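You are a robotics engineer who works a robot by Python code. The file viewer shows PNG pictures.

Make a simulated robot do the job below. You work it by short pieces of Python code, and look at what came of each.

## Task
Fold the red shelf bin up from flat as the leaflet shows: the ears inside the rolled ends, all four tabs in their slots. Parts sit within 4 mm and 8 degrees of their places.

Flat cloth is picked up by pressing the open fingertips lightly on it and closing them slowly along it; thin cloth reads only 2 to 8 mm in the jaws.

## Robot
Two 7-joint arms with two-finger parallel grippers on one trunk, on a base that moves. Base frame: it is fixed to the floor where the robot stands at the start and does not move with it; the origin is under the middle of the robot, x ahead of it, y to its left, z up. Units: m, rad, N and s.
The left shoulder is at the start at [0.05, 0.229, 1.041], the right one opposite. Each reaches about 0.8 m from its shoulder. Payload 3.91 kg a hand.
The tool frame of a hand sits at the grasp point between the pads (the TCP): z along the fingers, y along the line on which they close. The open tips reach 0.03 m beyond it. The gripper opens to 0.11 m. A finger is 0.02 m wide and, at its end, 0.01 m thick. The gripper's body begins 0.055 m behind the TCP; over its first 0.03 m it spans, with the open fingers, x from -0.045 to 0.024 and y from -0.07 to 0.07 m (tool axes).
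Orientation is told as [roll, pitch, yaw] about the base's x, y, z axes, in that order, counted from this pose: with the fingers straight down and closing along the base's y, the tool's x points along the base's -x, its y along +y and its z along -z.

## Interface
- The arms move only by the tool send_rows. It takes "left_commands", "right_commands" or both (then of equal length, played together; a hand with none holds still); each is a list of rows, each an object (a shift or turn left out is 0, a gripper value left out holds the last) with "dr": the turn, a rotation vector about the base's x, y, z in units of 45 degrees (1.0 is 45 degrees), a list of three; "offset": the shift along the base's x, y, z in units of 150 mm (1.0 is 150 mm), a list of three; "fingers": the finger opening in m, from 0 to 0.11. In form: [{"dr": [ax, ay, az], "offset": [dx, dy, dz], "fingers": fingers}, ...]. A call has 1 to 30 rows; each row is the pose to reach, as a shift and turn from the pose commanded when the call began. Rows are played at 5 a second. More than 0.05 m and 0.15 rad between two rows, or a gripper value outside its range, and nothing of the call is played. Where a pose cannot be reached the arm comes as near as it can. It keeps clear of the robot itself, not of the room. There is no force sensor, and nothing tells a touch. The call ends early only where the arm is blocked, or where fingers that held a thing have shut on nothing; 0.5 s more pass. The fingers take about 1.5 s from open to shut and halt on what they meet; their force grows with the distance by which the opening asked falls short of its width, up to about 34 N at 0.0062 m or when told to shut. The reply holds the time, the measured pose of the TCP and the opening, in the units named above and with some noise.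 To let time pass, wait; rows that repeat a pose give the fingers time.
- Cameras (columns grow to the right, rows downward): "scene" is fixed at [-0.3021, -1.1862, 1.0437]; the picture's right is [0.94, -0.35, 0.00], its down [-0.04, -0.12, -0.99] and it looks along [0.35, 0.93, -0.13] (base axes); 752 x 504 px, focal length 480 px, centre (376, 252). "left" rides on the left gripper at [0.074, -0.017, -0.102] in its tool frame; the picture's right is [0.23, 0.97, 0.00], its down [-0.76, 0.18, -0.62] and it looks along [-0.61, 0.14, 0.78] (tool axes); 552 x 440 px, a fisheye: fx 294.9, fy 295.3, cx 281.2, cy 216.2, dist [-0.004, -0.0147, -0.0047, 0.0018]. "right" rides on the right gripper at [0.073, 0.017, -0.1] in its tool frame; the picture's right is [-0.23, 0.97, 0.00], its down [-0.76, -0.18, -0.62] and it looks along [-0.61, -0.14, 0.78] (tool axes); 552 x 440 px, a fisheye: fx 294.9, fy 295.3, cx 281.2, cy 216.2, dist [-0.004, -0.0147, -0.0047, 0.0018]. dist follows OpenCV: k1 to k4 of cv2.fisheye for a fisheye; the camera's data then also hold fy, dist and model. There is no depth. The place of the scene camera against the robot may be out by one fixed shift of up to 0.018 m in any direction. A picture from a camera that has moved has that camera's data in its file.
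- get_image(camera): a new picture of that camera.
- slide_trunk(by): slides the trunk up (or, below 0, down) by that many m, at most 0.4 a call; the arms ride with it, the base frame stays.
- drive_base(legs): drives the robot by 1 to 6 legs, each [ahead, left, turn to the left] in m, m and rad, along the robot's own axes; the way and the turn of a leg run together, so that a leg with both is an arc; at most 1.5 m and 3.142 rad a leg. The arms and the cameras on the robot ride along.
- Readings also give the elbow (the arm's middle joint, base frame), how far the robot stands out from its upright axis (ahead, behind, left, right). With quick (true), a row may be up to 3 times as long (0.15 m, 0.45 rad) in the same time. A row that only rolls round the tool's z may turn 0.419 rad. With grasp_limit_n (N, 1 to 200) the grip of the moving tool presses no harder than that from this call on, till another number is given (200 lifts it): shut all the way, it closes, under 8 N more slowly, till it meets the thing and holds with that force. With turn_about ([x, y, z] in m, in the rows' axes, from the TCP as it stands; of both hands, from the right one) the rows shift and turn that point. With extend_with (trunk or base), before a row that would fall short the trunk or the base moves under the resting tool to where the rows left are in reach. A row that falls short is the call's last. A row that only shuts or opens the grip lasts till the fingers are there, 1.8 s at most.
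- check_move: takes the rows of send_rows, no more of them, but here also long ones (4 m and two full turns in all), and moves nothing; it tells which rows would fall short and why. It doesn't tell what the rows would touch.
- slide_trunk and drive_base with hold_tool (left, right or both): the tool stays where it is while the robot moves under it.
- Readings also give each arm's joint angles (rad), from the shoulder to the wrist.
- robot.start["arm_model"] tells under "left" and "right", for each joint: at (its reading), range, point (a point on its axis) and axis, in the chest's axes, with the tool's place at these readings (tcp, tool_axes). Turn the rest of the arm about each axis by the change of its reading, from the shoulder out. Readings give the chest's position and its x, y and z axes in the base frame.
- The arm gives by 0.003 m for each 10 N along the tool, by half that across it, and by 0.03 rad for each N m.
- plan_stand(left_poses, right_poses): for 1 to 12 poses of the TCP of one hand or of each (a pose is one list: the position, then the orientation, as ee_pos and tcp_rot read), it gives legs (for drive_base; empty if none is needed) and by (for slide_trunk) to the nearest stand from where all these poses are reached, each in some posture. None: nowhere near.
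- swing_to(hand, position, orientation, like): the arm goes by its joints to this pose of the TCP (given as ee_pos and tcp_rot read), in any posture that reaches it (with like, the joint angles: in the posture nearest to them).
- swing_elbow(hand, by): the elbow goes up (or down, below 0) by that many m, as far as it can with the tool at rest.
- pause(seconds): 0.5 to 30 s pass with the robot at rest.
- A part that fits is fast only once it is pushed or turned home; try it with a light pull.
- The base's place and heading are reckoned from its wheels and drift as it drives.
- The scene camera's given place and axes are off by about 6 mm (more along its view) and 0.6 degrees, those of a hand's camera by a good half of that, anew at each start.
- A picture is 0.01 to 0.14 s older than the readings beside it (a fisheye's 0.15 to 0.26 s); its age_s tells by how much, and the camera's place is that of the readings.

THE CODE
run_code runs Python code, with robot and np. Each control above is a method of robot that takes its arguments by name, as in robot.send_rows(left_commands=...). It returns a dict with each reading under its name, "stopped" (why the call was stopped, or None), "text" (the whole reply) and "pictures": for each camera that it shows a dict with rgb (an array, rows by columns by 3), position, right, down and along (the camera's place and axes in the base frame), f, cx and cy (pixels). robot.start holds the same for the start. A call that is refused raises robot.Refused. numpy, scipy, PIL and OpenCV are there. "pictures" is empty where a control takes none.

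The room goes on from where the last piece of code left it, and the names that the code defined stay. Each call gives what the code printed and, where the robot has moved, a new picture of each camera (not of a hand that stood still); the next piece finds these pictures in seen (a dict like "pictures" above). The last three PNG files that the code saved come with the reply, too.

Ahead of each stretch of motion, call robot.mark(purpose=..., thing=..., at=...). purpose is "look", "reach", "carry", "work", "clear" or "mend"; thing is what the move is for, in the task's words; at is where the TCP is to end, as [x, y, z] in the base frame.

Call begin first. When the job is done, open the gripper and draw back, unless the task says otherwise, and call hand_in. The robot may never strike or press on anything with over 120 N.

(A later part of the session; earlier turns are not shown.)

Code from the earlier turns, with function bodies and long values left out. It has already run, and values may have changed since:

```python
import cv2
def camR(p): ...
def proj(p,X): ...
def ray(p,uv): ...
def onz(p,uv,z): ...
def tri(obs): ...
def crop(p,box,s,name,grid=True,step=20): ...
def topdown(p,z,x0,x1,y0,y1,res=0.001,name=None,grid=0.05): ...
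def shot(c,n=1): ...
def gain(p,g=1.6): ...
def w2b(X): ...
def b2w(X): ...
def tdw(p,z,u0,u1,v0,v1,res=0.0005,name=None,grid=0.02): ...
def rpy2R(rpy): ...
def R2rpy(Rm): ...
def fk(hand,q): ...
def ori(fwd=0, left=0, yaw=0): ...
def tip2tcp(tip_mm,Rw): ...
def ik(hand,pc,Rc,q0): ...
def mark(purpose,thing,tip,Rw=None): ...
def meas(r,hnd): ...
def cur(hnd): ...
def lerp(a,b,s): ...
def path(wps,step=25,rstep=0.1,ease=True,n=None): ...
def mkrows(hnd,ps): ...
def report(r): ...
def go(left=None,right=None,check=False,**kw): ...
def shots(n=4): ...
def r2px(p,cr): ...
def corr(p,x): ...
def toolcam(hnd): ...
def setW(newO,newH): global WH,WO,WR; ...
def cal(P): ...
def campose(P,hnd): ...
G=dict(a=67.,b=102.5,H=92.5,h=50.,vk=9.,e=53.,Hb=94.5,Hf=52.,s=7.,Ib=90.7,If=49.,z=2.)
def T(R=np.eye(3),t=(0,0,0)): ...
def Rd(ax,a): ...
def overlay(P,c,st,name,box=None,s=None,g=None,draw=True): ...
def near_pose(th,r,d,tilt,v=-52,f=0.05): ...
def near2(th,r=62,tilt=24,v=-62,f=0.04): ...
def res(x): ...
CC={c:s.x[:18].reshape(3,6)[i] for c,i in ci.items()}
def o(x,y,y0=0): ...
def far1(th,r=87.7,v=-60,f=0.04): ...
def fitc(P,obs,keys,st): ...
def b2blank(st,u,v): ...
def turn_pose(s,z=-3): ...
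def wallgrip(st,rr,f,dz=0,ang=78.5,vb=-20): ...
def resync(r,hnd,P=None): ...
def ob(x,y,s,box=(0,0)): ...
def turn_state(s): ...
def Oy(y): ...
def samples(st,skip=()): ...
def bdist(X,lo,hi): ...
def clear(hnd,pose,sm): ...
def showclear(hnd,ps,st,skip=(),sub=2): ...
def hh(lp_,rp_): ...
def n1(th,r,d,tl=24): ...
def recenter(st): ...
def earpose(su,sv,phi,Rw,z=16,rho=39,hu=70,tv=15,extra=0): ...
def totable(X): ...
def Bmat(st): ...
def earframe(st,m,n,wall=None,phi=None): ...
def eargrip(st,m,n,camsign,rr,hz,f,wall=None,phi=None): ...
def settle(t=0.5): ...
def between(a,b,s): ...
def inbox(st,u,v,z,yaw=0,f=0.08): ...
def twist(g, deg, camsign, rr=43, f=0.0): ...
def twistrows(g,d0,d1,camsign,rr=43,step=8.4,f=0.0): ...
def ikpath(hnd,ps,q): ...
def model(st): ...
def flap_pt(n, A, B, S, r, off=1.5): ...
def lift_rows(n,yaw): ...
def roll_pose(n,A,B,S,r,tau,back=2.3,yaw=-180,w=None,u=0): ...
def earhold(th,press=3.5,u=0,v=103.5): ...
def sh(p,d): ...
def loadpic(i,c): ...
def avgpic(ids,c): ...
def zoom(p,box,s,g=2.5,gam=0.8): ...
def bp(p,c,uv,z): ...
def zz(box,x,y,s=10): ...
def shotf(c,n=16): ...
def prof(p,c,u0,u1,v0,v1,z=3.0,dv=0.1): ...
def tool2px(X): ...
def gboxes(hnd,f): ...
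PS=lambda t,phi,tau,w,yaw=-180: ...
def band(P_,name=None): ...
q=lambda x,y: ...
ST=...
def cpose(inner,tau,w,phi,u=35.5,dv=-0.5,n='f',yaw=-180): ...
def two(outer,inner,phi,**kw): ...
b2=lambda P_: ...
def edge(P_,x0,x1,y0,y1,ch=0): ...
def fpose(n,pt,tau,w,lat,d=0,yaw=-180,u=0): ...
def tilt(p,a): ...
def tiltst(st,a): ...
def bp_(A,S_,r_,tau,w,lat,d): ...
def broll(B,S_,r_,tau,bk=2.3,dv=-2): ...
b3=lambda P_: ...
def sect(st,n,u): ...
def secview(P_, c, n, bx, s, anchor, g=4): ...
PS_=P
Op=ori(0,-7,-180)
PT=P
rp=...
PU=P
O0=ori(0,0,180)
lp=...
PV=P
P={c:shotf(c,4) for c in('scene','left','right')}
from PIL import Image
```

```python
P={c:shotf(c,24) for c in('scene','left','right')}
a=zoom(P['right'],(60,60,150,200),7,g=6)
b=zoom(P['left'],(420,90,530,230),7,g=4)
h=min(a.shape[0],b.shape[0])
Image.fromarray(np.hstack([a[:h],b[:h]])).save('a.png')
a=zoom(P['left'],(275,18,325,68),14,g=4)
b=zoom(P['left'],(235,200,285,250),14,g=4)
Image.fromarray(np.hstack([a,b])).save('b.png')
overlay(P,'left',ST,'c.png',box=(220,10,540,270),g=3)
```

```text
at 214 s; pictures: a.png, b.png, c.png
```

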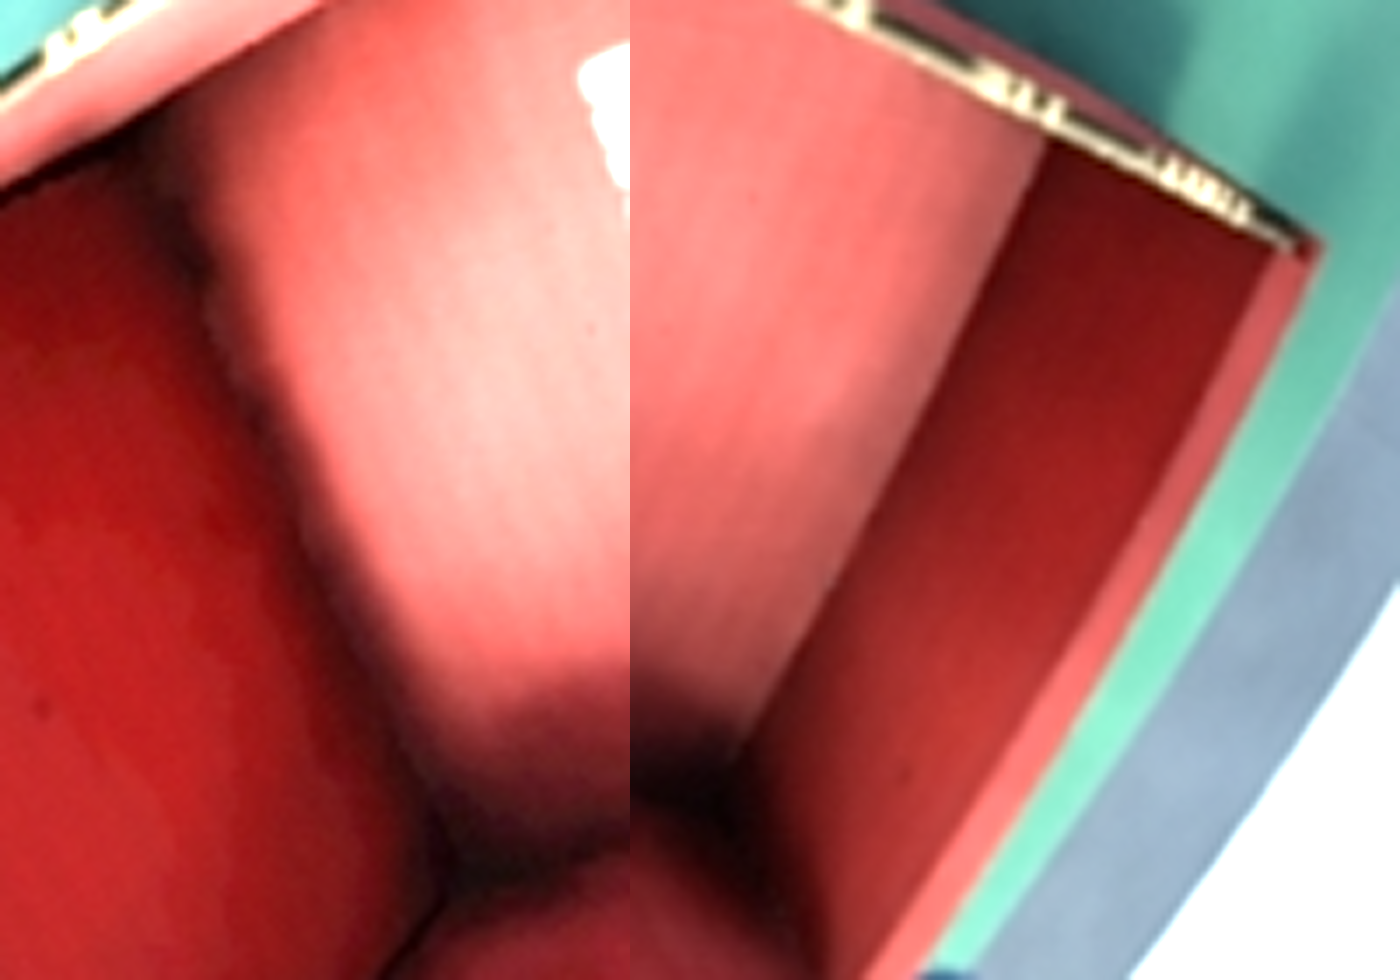

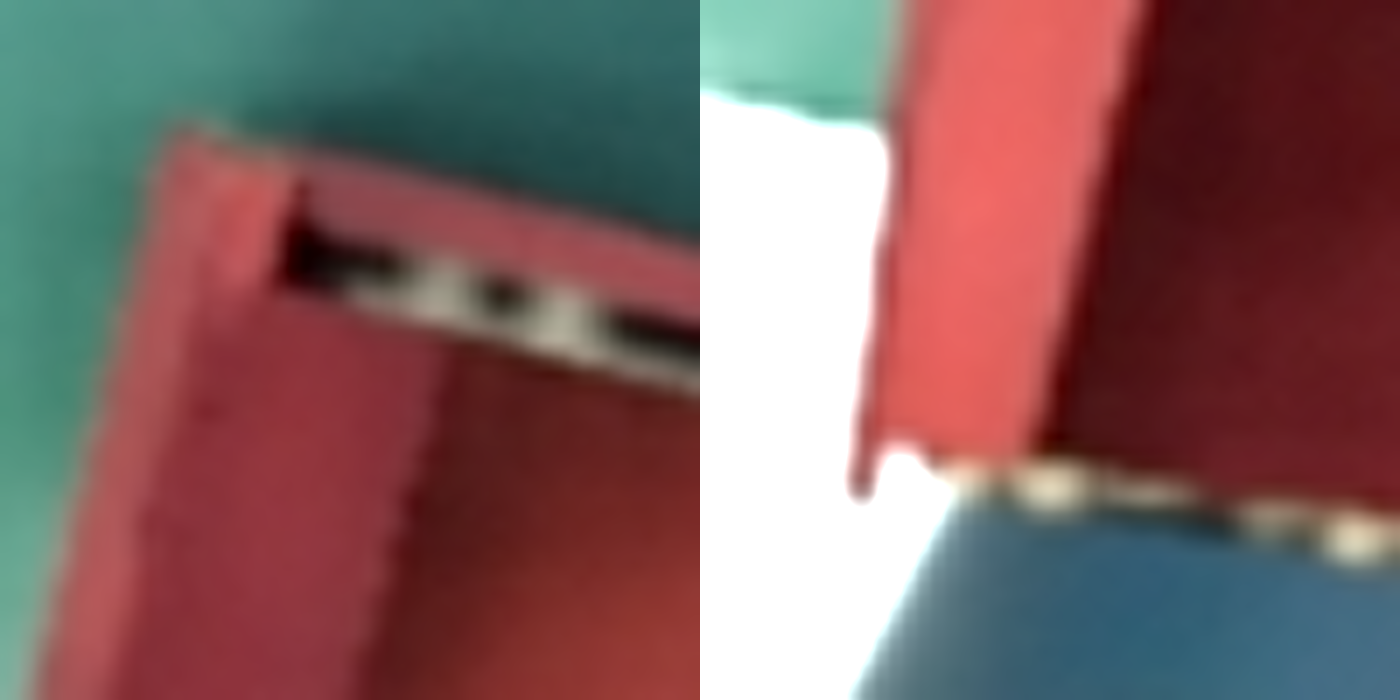

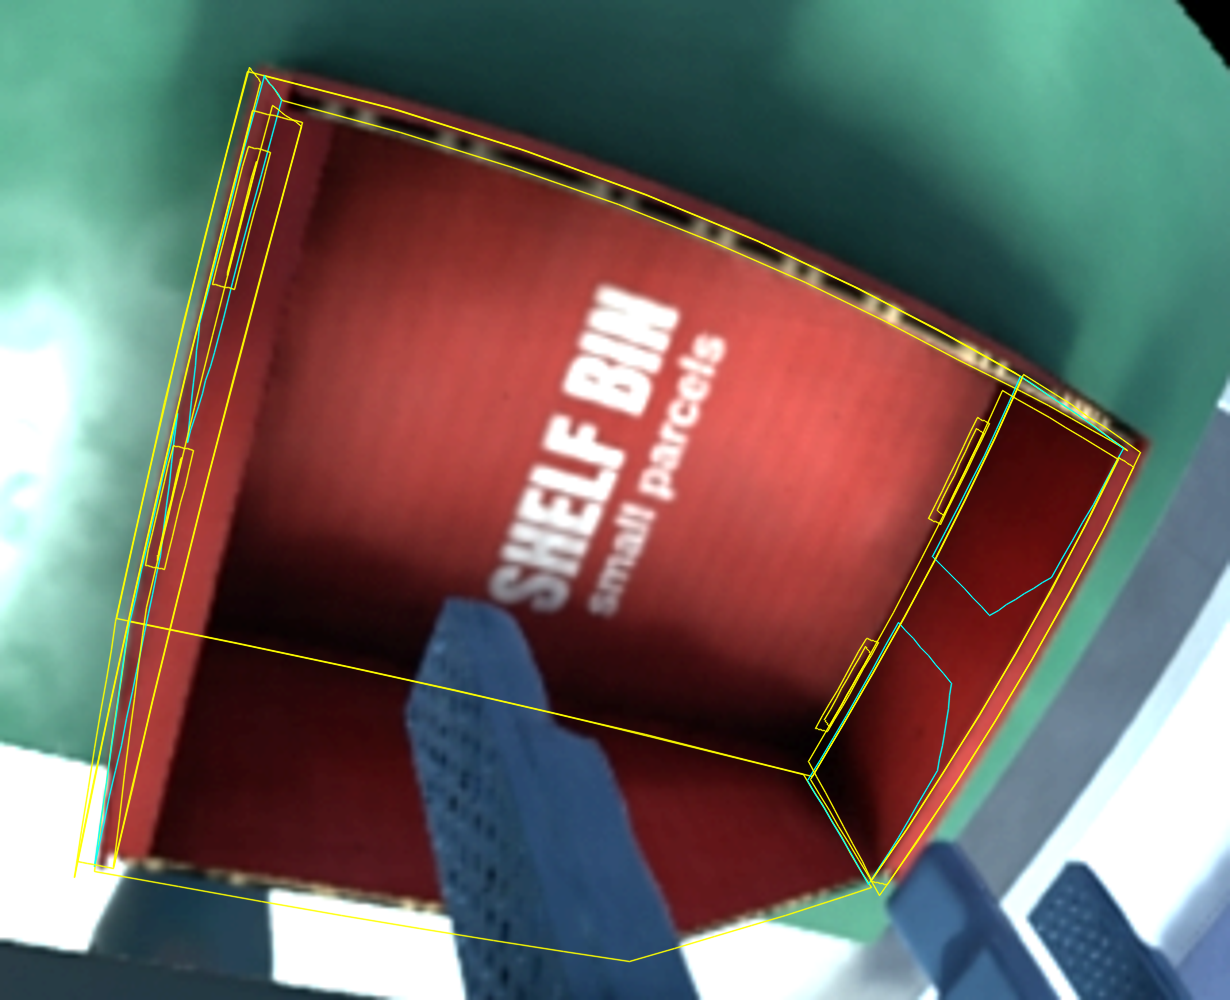

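```python
print(G)
c='left';q_=corr(P[c],CC[c])
for uu in (-64,64):
  for B in (62,76,83,90,97):
    X=sect({'bA':91,'bB':B,'bC':180-B,'u':2.8,'v':-1},'b',uu)
    uv=proj(q_,w2b(X/1000))
    print(uu,B,np.round(X[5],1),np.round(X[6],1),np.round(uv[5],1),np.round(uv[6],1),round(np.degrees(np.arctan((uv[6,1]-uv[5,1])/(uv[6,0]-uv[5,0]))),1))
a=zoom(P['left'],(242,222,272,244),36,g=2.0)
Image.fromarray(a).save('a.png')
# green channel along the foot of the back flap
im=P['right']['rgb'].astype(float)
g=im[80:190,75:135,1]
gg=np.clip((g-0)*14,0,255).astype(np.uint8)
g2=P['left']['rgb'].astype(float)[100:210,425:485,1]
gg2=np.clip((g2-0)*7,0,255).astype(np.uint8)
Image.fromarray(np.hstack([gg,gg2])).resize((120*9,110*9),Image.BICUBIC).save('b.png')
```

```text
{'a': 67.0, 'b': 103.5, 'H': 92.5, 'h': 50.0, 'vk': 9.0, 'e': 56.3, 'Hb': 93.4, 'Hf': 50.8, 's': 6.5, 'Ib': 91.3, 'If': 48.7, 'z': 1.0, 'be': 100.2}
-64 62 [-61.2 101.6  96.2] [-61.2  95.8  99.2] [243.9 237. ] [251.9 241.3] 28.6
-64 76 [-61.2 101.2  96.3] [-61.2  94.9  97.8] [244.4 237.2] [253.3 240.2] 18.6
-64 83 [-61.2 101.   96.4] [-61.2  94.6  97.1] [244.6 237.3] [253.8 239.5] 13.8
-64 90 [-61.2 100.8  96.4] [-61.2  94.3  96.3] [244.9 237.3] [254.2 238.8] 9.1
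-64 97 [-61.2 100.7  96.4] [-61.2  94.2  95.5] [245.1 237.3] [254.4 238. ] 4.3
64 62 [ 66.8 101.6  96.2] [66.8 95.8 99.2] [288.1  41.5] [300.1  44.7] 14.9
64 76 [ 66.8 101.2  96.3] [66.8 94.9 97.8] [288.8  41.7] [301.7  45. ] 14.0
64 83 [ 66.8 101.   96.4] [66.8 94.6 97.1] [289.2  41.8] [302.3  45. ] 13.6
64 90 [ 66.8 100.8  96.4] [66.8 94.3 96.3] [289.5  41.9] [302.6  45. ] 13.2
64 97 [ 66.8 100.7  96.4] [66.8 94.2 95.5] [289.9  42. ] [302.7  44.9] 12.8
at 214 s; pictures: a.png, b.png
```

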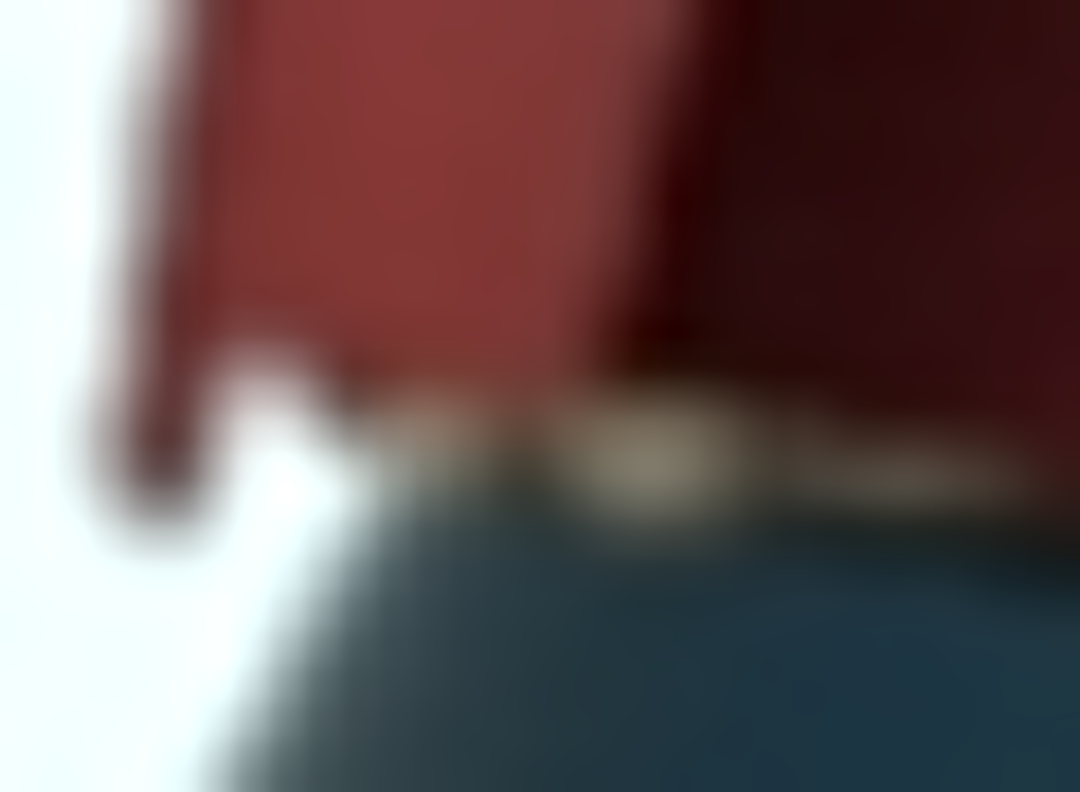

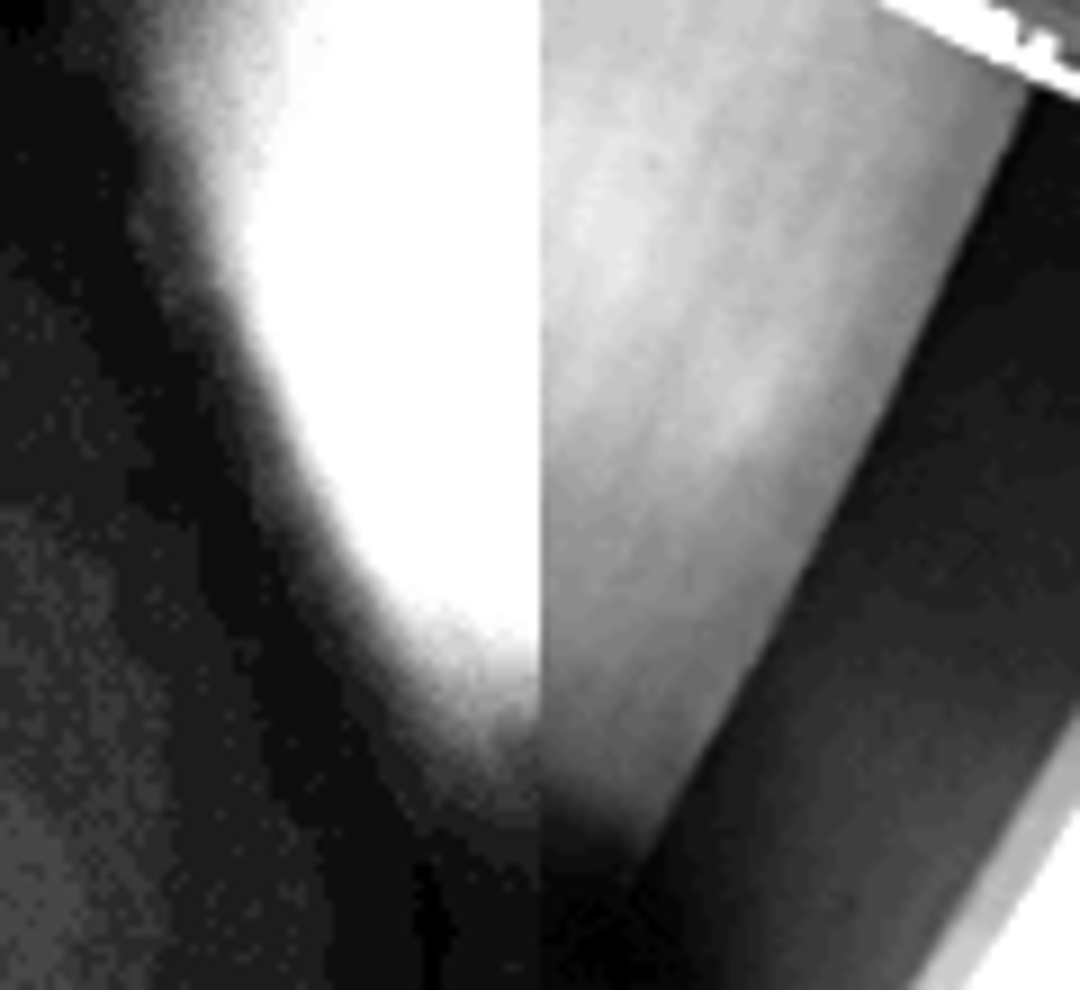

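```python
names=[k for k,v in globals().items() if isinstance(v,dict) and 'right' in v and isinstance(v['right'],dict) and 'rgb' in v['right']]
print(names)
sel=[k for k in names if np.linalg.norm(np.array(globals()[k]['right']['position'])-np.array(P['right']['position']))<0.09]
print([(k,np.round(b2w(np.array(globals()[k]['right']['position']))*1000) if 'b2w' in globals() else None) for k in sel])
```

```text
['seen', 'P0', 'P1', 'PP', 'P2', 'P3', 'P4', 'P5', 'P6', 'P7', 'P8', 'P9', 'P10', 'P11', 'P12', 'P13', 'P', 'P14', 'P15', 'P16', 'P17', 'P18', 'P19', 'P20', 'P21', 'P22', 'P23', 'P24', 'P25', 'P26', 'P27', 'P28', 'P29', 'P30', 'P31', 'P32', 'P33', 'P34', 'P35', 'P36', 'P37', 'P38', 'P39', 'P40', 'P41', 'P42', 'P43', 'P44', 'P45', 'P46', 'PA', 'PB', 'PC', 'PD', 'PE', 'P_', 'PF', 'PG', 'PH', 'PI', 'PJ', 'PK', 'PL', 'PM', 'PN', 'PO', 'PQ', 'PR', 'PS_', 'PT', 'PU', 'PV']
[('seen', array([  40., -117.,  221.])), ('P0', array([  60., -119.,  151.])), ('P1', array([  60., -111.,  152.])), ('P', array([  40., -117.,  221.])), ('P25', array([ 79., -55., 178.])), ('P34', array([  81., -107.,  147.])), ('P45', array([  88., -136.,  151.])), ('PA', array([  12., -104.,  167.])), ('PB', array([  40., -149.,  193.])), ('PC', array([  24., -107.,  171.])), ('PD', array([   7., -108.,  167.])), ('PE', array([   7., -108.,  168.])), ('P_', array([  40., -117.,  221.])), ('PF', array([   7., -107.,  166.])), ('PG', array([  22., -106.,  171.])), ('PH', array([  71., -130.,  142.])), ('PI', array([  70., -117.,  145.])), ('PJ', array([  71., -117.,  145.])), ('PK', array([  71., -117.,  145.])), ('PL', array([  71., -117.,  145.])), ('PM', array([  70., -118.,  144.])), ('PN', array([  70., -118.,  144.])), ('PQ', array([-10., -62., 190.])), ('PR', array([ -5., -60., 191.])), ('PS_',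 array([ -4., -62., 192.])), ('PT', array([ 70., -91., 185.])), ('PU', array([  38., -118.,  223.])), ('PV', array([  40., -117.,  221.]))]
at 214 s; pictures: none, as the robot has not moved
```

```python
def foot(P_,c='right',n='b',gain=10):
    q_=corr(P_[c],CC[c]);sg=1 if n=='b' else -1
    us=np.linspace(-70,76,293);zs=np.linspace(18,-12,61)
    U,Z=np.meshgrid(us,zs);X=np.stack([U,np.full_like(U,sg*94.),Z],-1).reshape(-1,3)
    uv=proj(q_,w2b(X/1000)).reshape(U.shape+(2,)).astype(np.float32)
    im=cv2.remap(P_[c]['rgb'].astype(np.float32),uv[...,0],uv[...,1],cv2.INTER_CUBIC)
    return im
rows=[]
for k in ('PQ','PR','PS_','PT','PU','PV','P'):
    im=foot(globals()[k]);rows.append(np.clip(255*(np.clip(im,0,None)/255*6)**0.7,0,255).astype(np.uint8));rows.append(np.full((2,293,3),255,np.uint8))
A=np.vstack(rows)
rows=[]
for k in ('PD','PF','PH','PJ','PM','PN','P'):
    im=foot(globals()[k],'left','f');rows.append(np.clip(255*(np.clip(im,0,None)/255*3)**0.7,0,255).astype(np.uint8));rows.append(np.full((2,293,3),255,np.uint8))
B=np.vstack(rows)
I=np.hstack([A,B]);Image.fromarray(I).resize((I.shape[1]*5//2,I.shape[0]*5//2),Image.BICUBIC).save('a.png')
```

```text
at 214 s; pictures: a.png
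```

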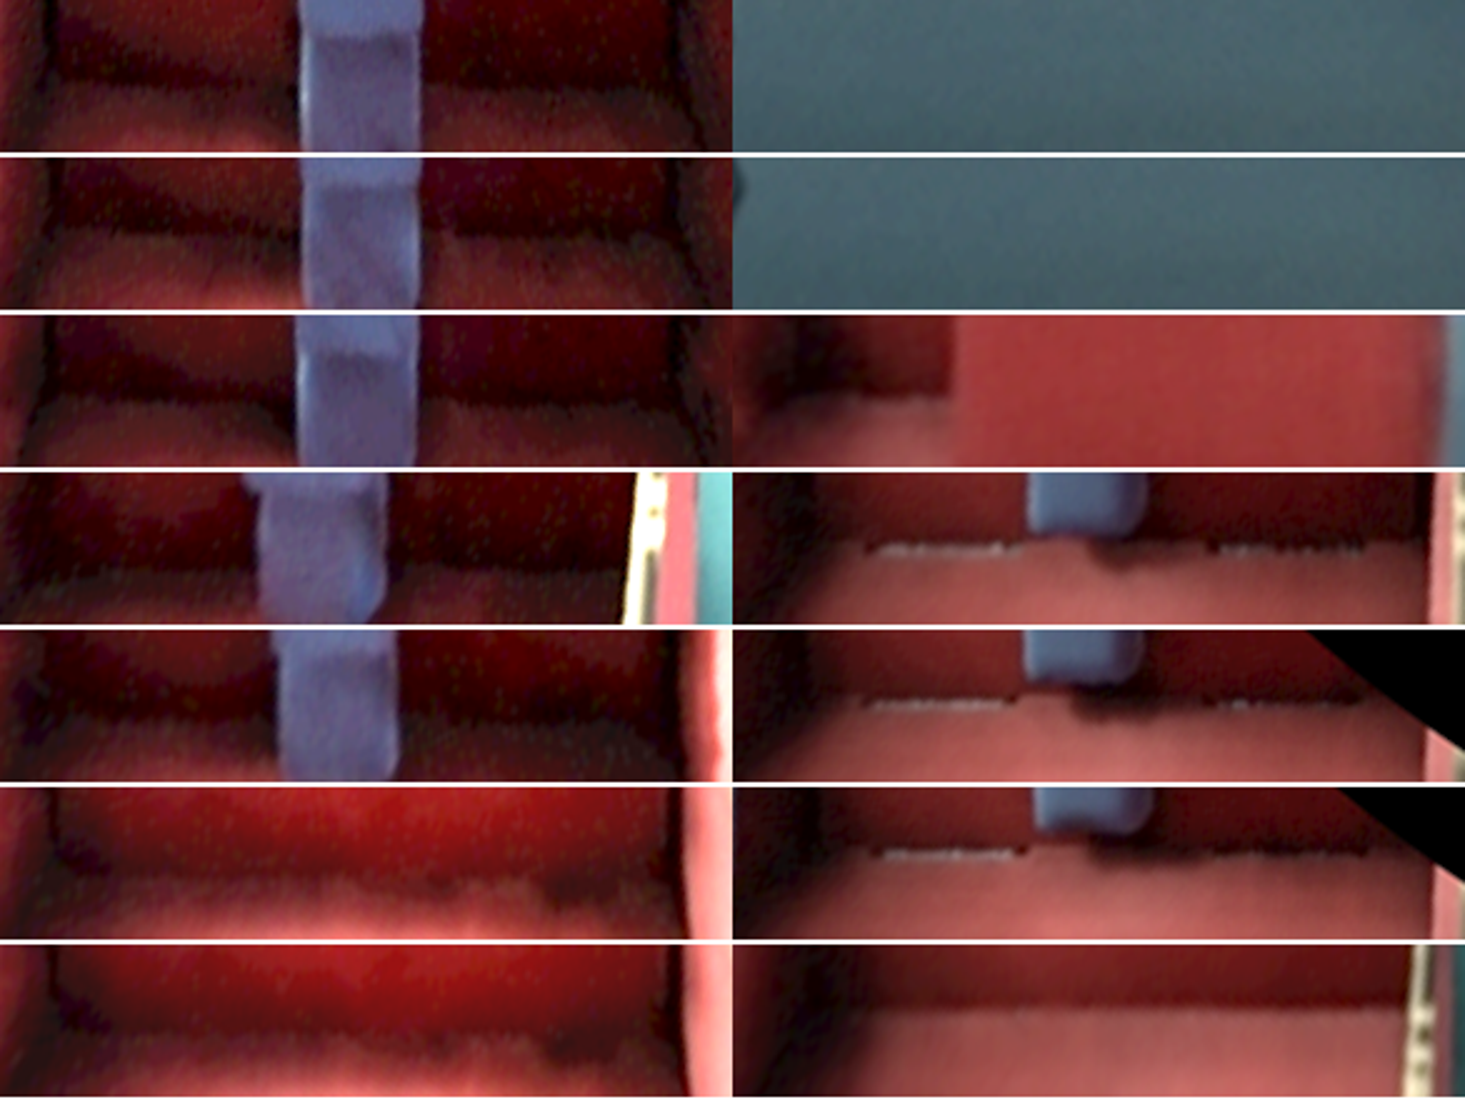

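```python
L=path([cur('left'),(np.array([-50.,135,200]),ori(0,0,180),0.09)],n=8)
R=path([cur('right'),(np.array([-65.,-125,190]),ori(0,0,-180),0.09)],n=8)
print(len(L),len(R))
r=go(left=L,right=R,check=True)
print(r['text'][:600] if isinstance(r,dict) else r)
```

```text
8 8
8 rows: every row is in reach
every row is in reach
at 214 s; pictures: scene
```

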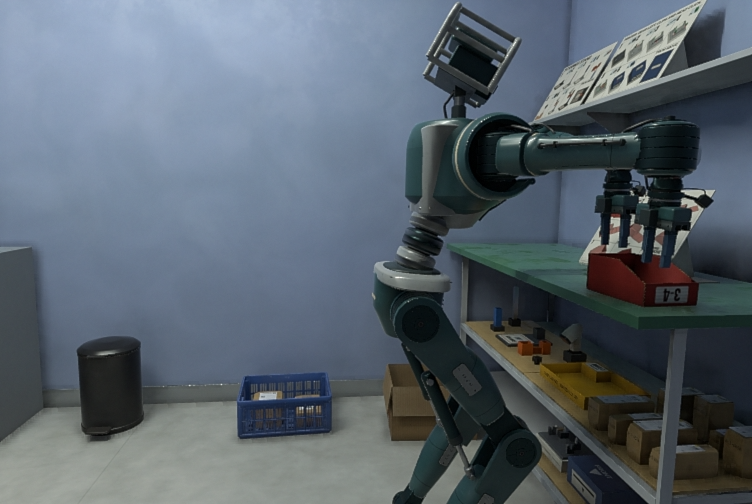

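```python
mark('clear','red shelf bin',L[-1][0],L[-1][1])
r=go(left=L,right=R)
PW={c:shotf(c,12) for c in('scene','left','right')}
a=zoom(PW['scene'],(570,230,720,320),8,g=1.6)
Image.fromarray(a).save('a.png')
Image.fromarray(zoom(PW['left'],(230,0,520,240),4,g=2.2)).save('b.png')
Image.fromarray(zoom(PW['right'],(30,0,330,240),4,g=2.2)).save('c.png')
```

```text
["left joints allow a turn about the tool's z of: [4.538, -2.269]", "right joints allow a turn about the tool's z of: [2.094, -3.84]"]
left tip [-48.9 136.5 197.9] err [ 1.1  1.5 -2.1] rot err [-0.1 -0.   0.1] grip 0.0908 q [2.086, 0.216, -1.836, 1.726, -1.086, 1.368, 1.44]
right tip [ -66.6 -124.6  190. ] err [-1.6  0.4  0. ] rot err [-0.1 -0.4  0.1] grip 0.0897 q [1.724, 1.134, -1.452, 2.065, -1.396, 1.759, 0.904]
t 217.0 stopped None chest [-438.   165.5  322.7]
at 217 s; pictures: scene, right, left, a.png, b.png, c.png
```

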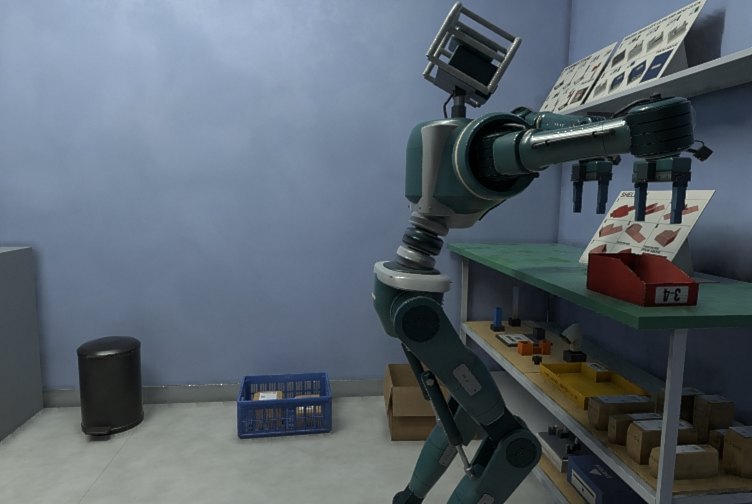

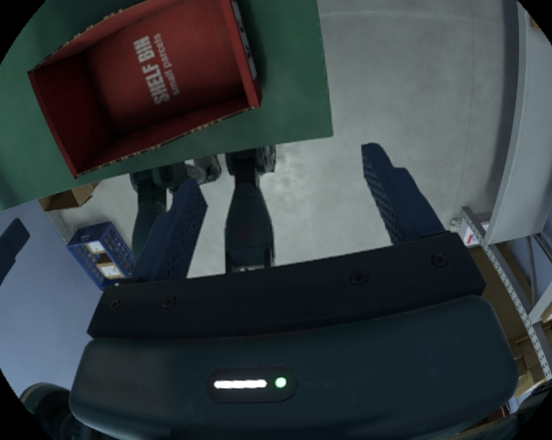

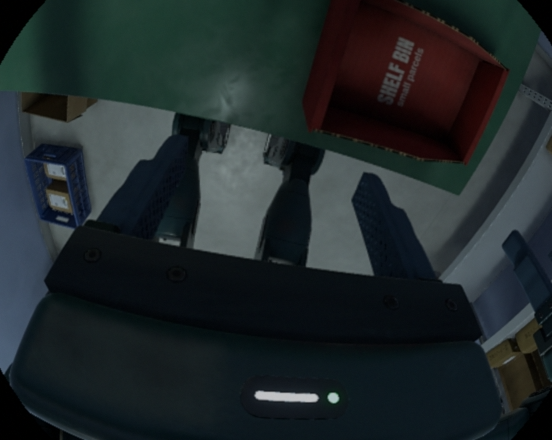

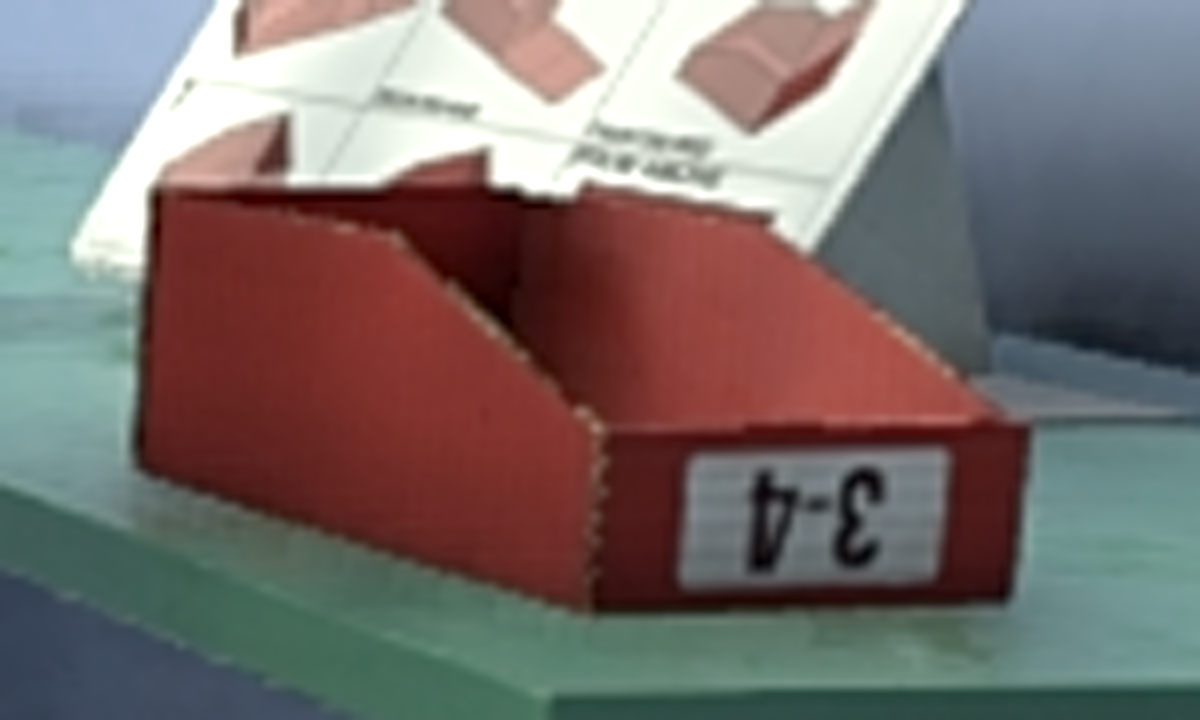

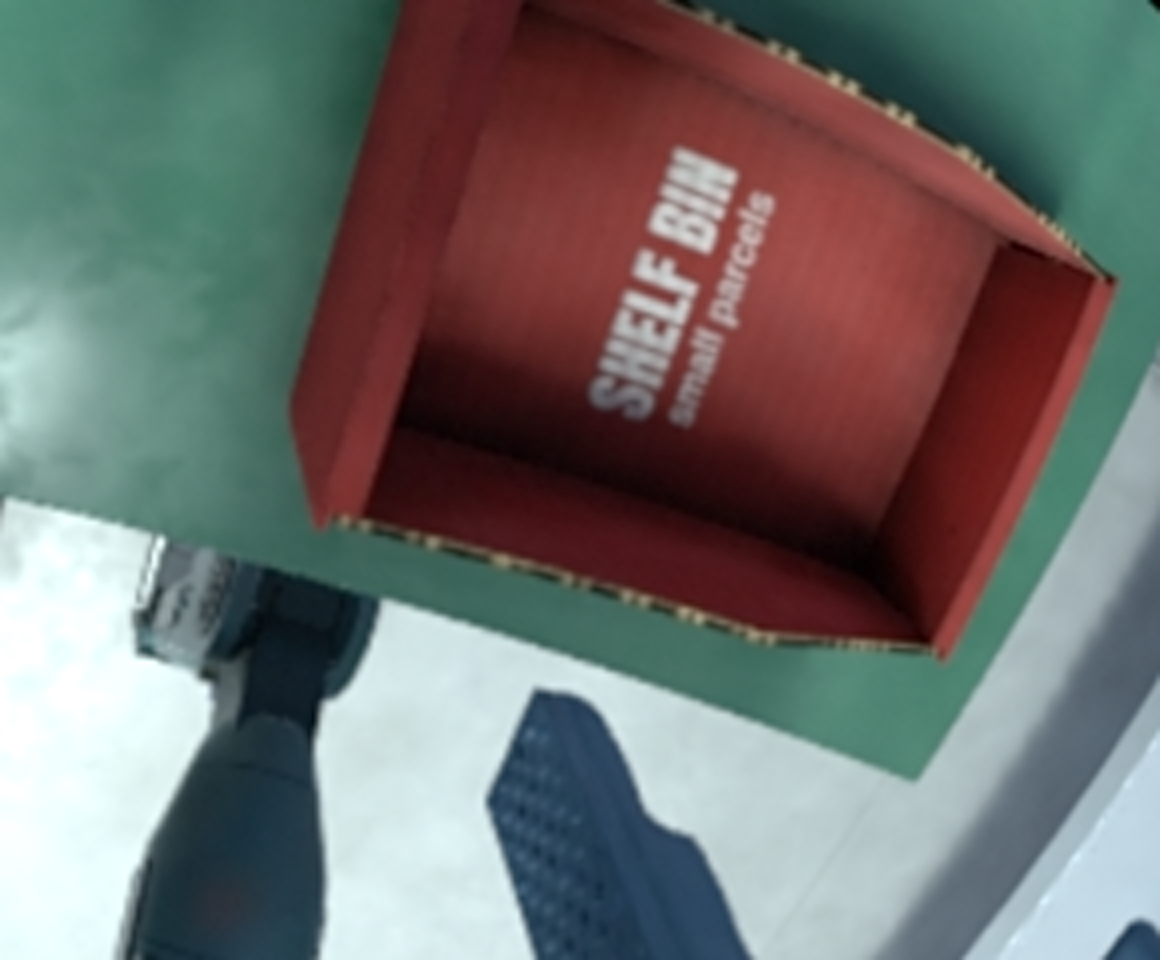

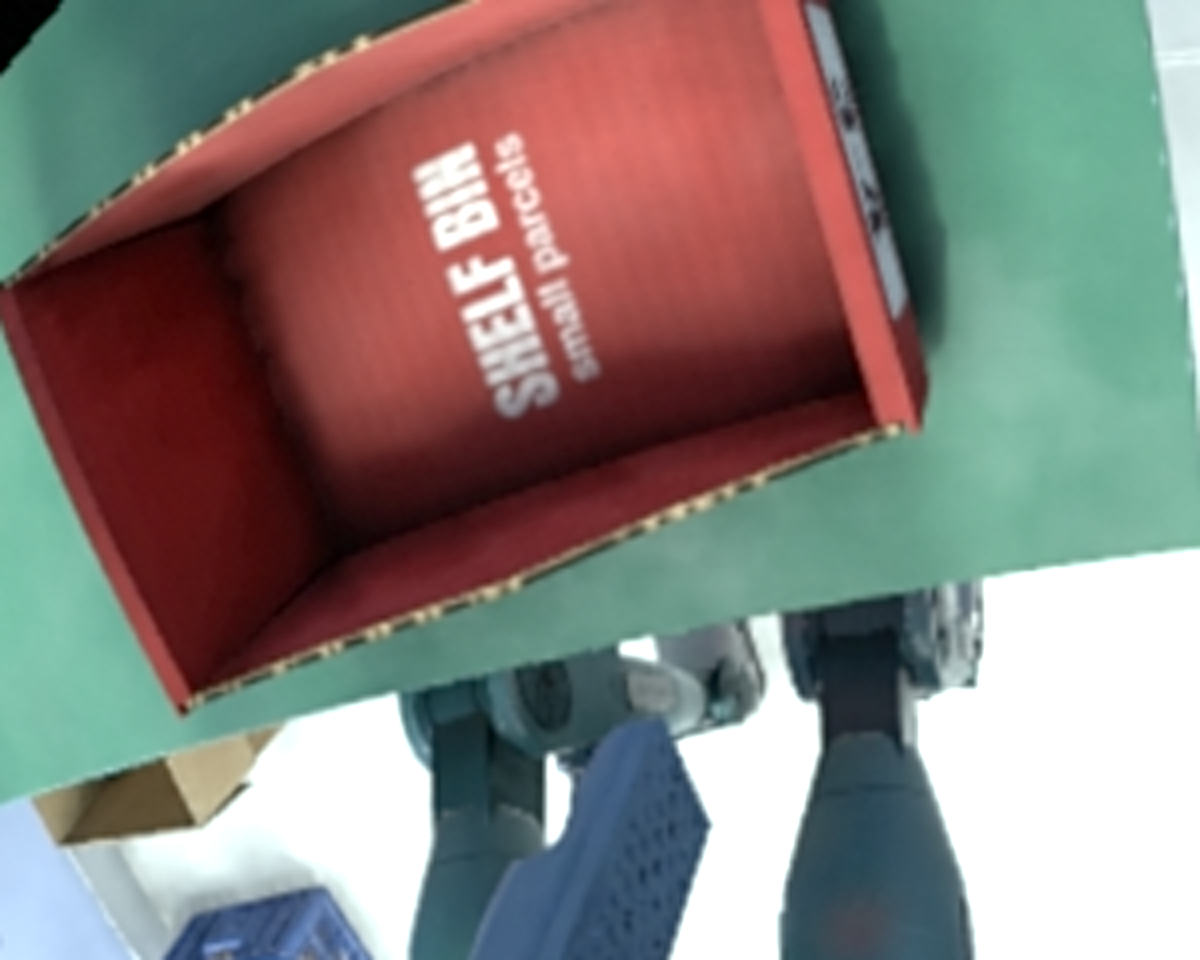

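```python
S0=dict(ST);S0.update(N=90,F=90,fA=90,fB=90,fC=90)
overlay(PW,'left',S0,'a.png',box=(290,0,520,180),g=2.5)
overlay(PW,'right',S0,'b.png',box=(20,0,280,190),g=2.2)
im=foot(PW);A=np.clip(255*(np.clip(im,0,None)/255*4)**0.7,0,255).astype(np.uint8)
im=foot(PW,'left','f');B=np.clip(255*(np.clip(im,0,None)/255*3)**0.7,0,255).astype(np.uint8)
I=np.vstack([A,B]);Image.fromarray(I).resize((I.shape[1]*4,I.shape[0]*4),Image.BICUBIC).save('c.png')
```

```text
at 217 s; pictures: a.png, b.png, c.png
```

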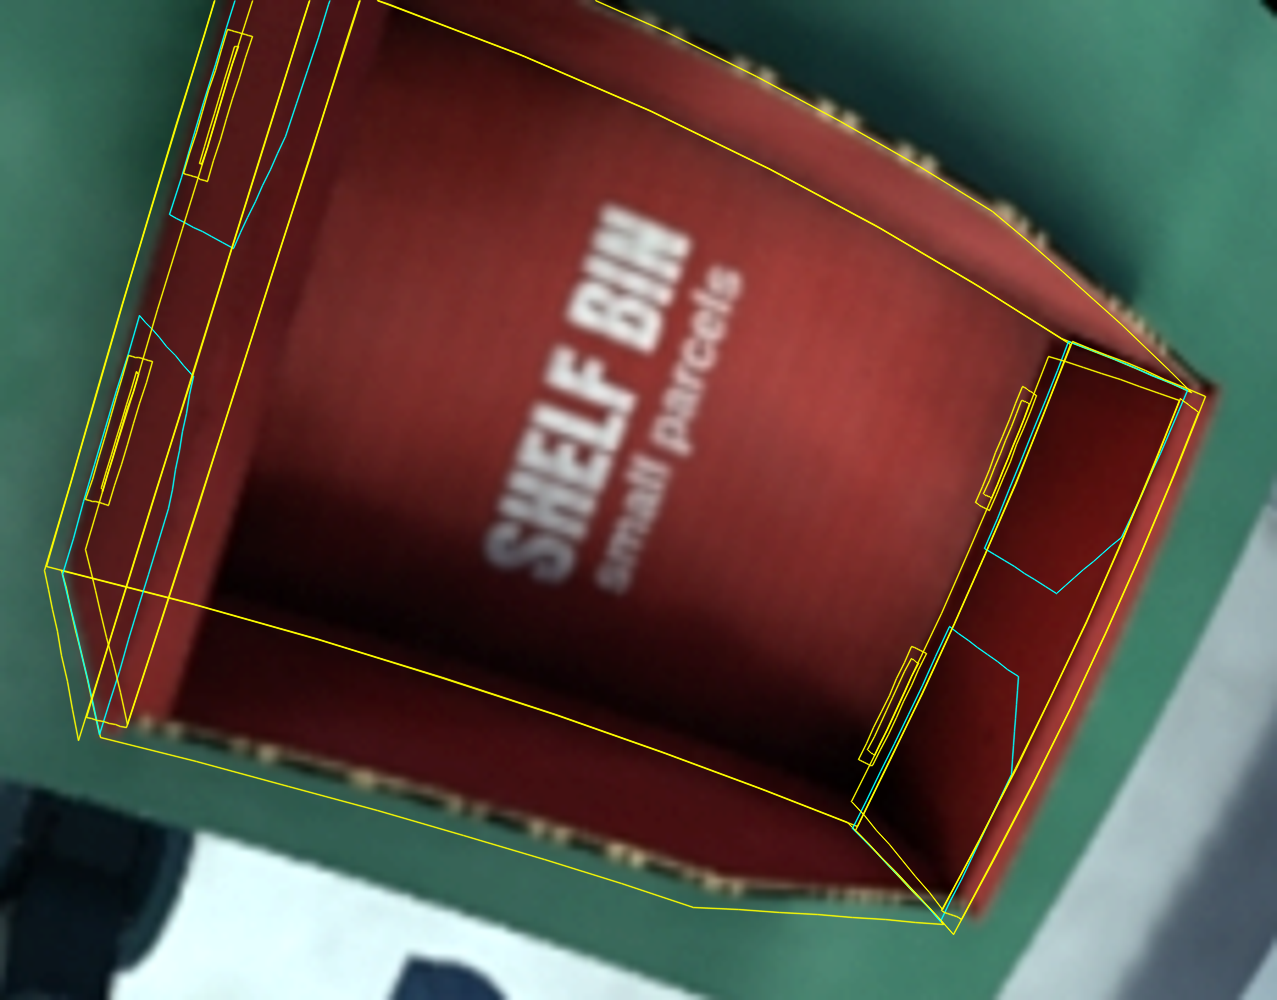

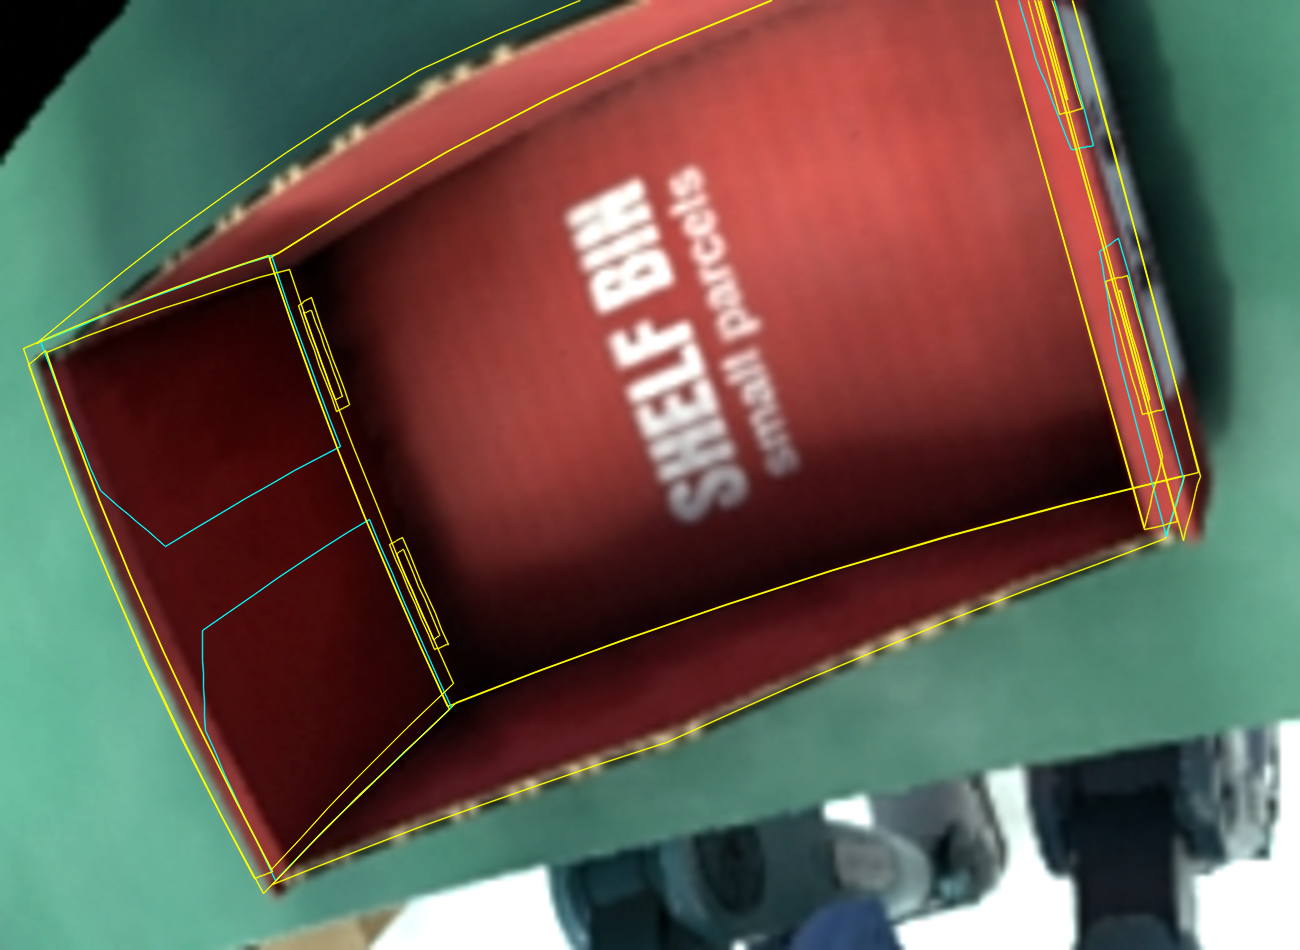

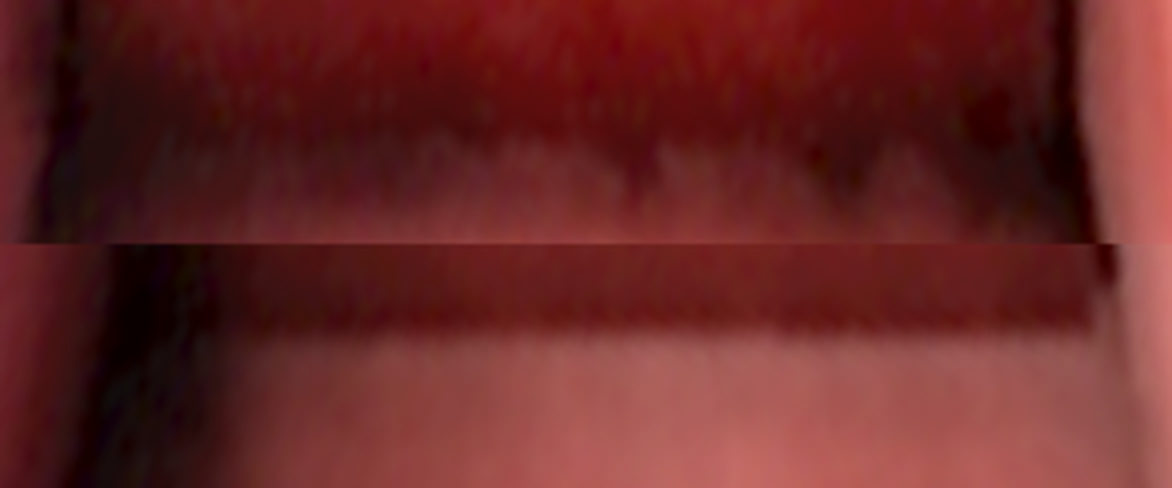

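Request:
hand_in()

```text
Handed in.
```

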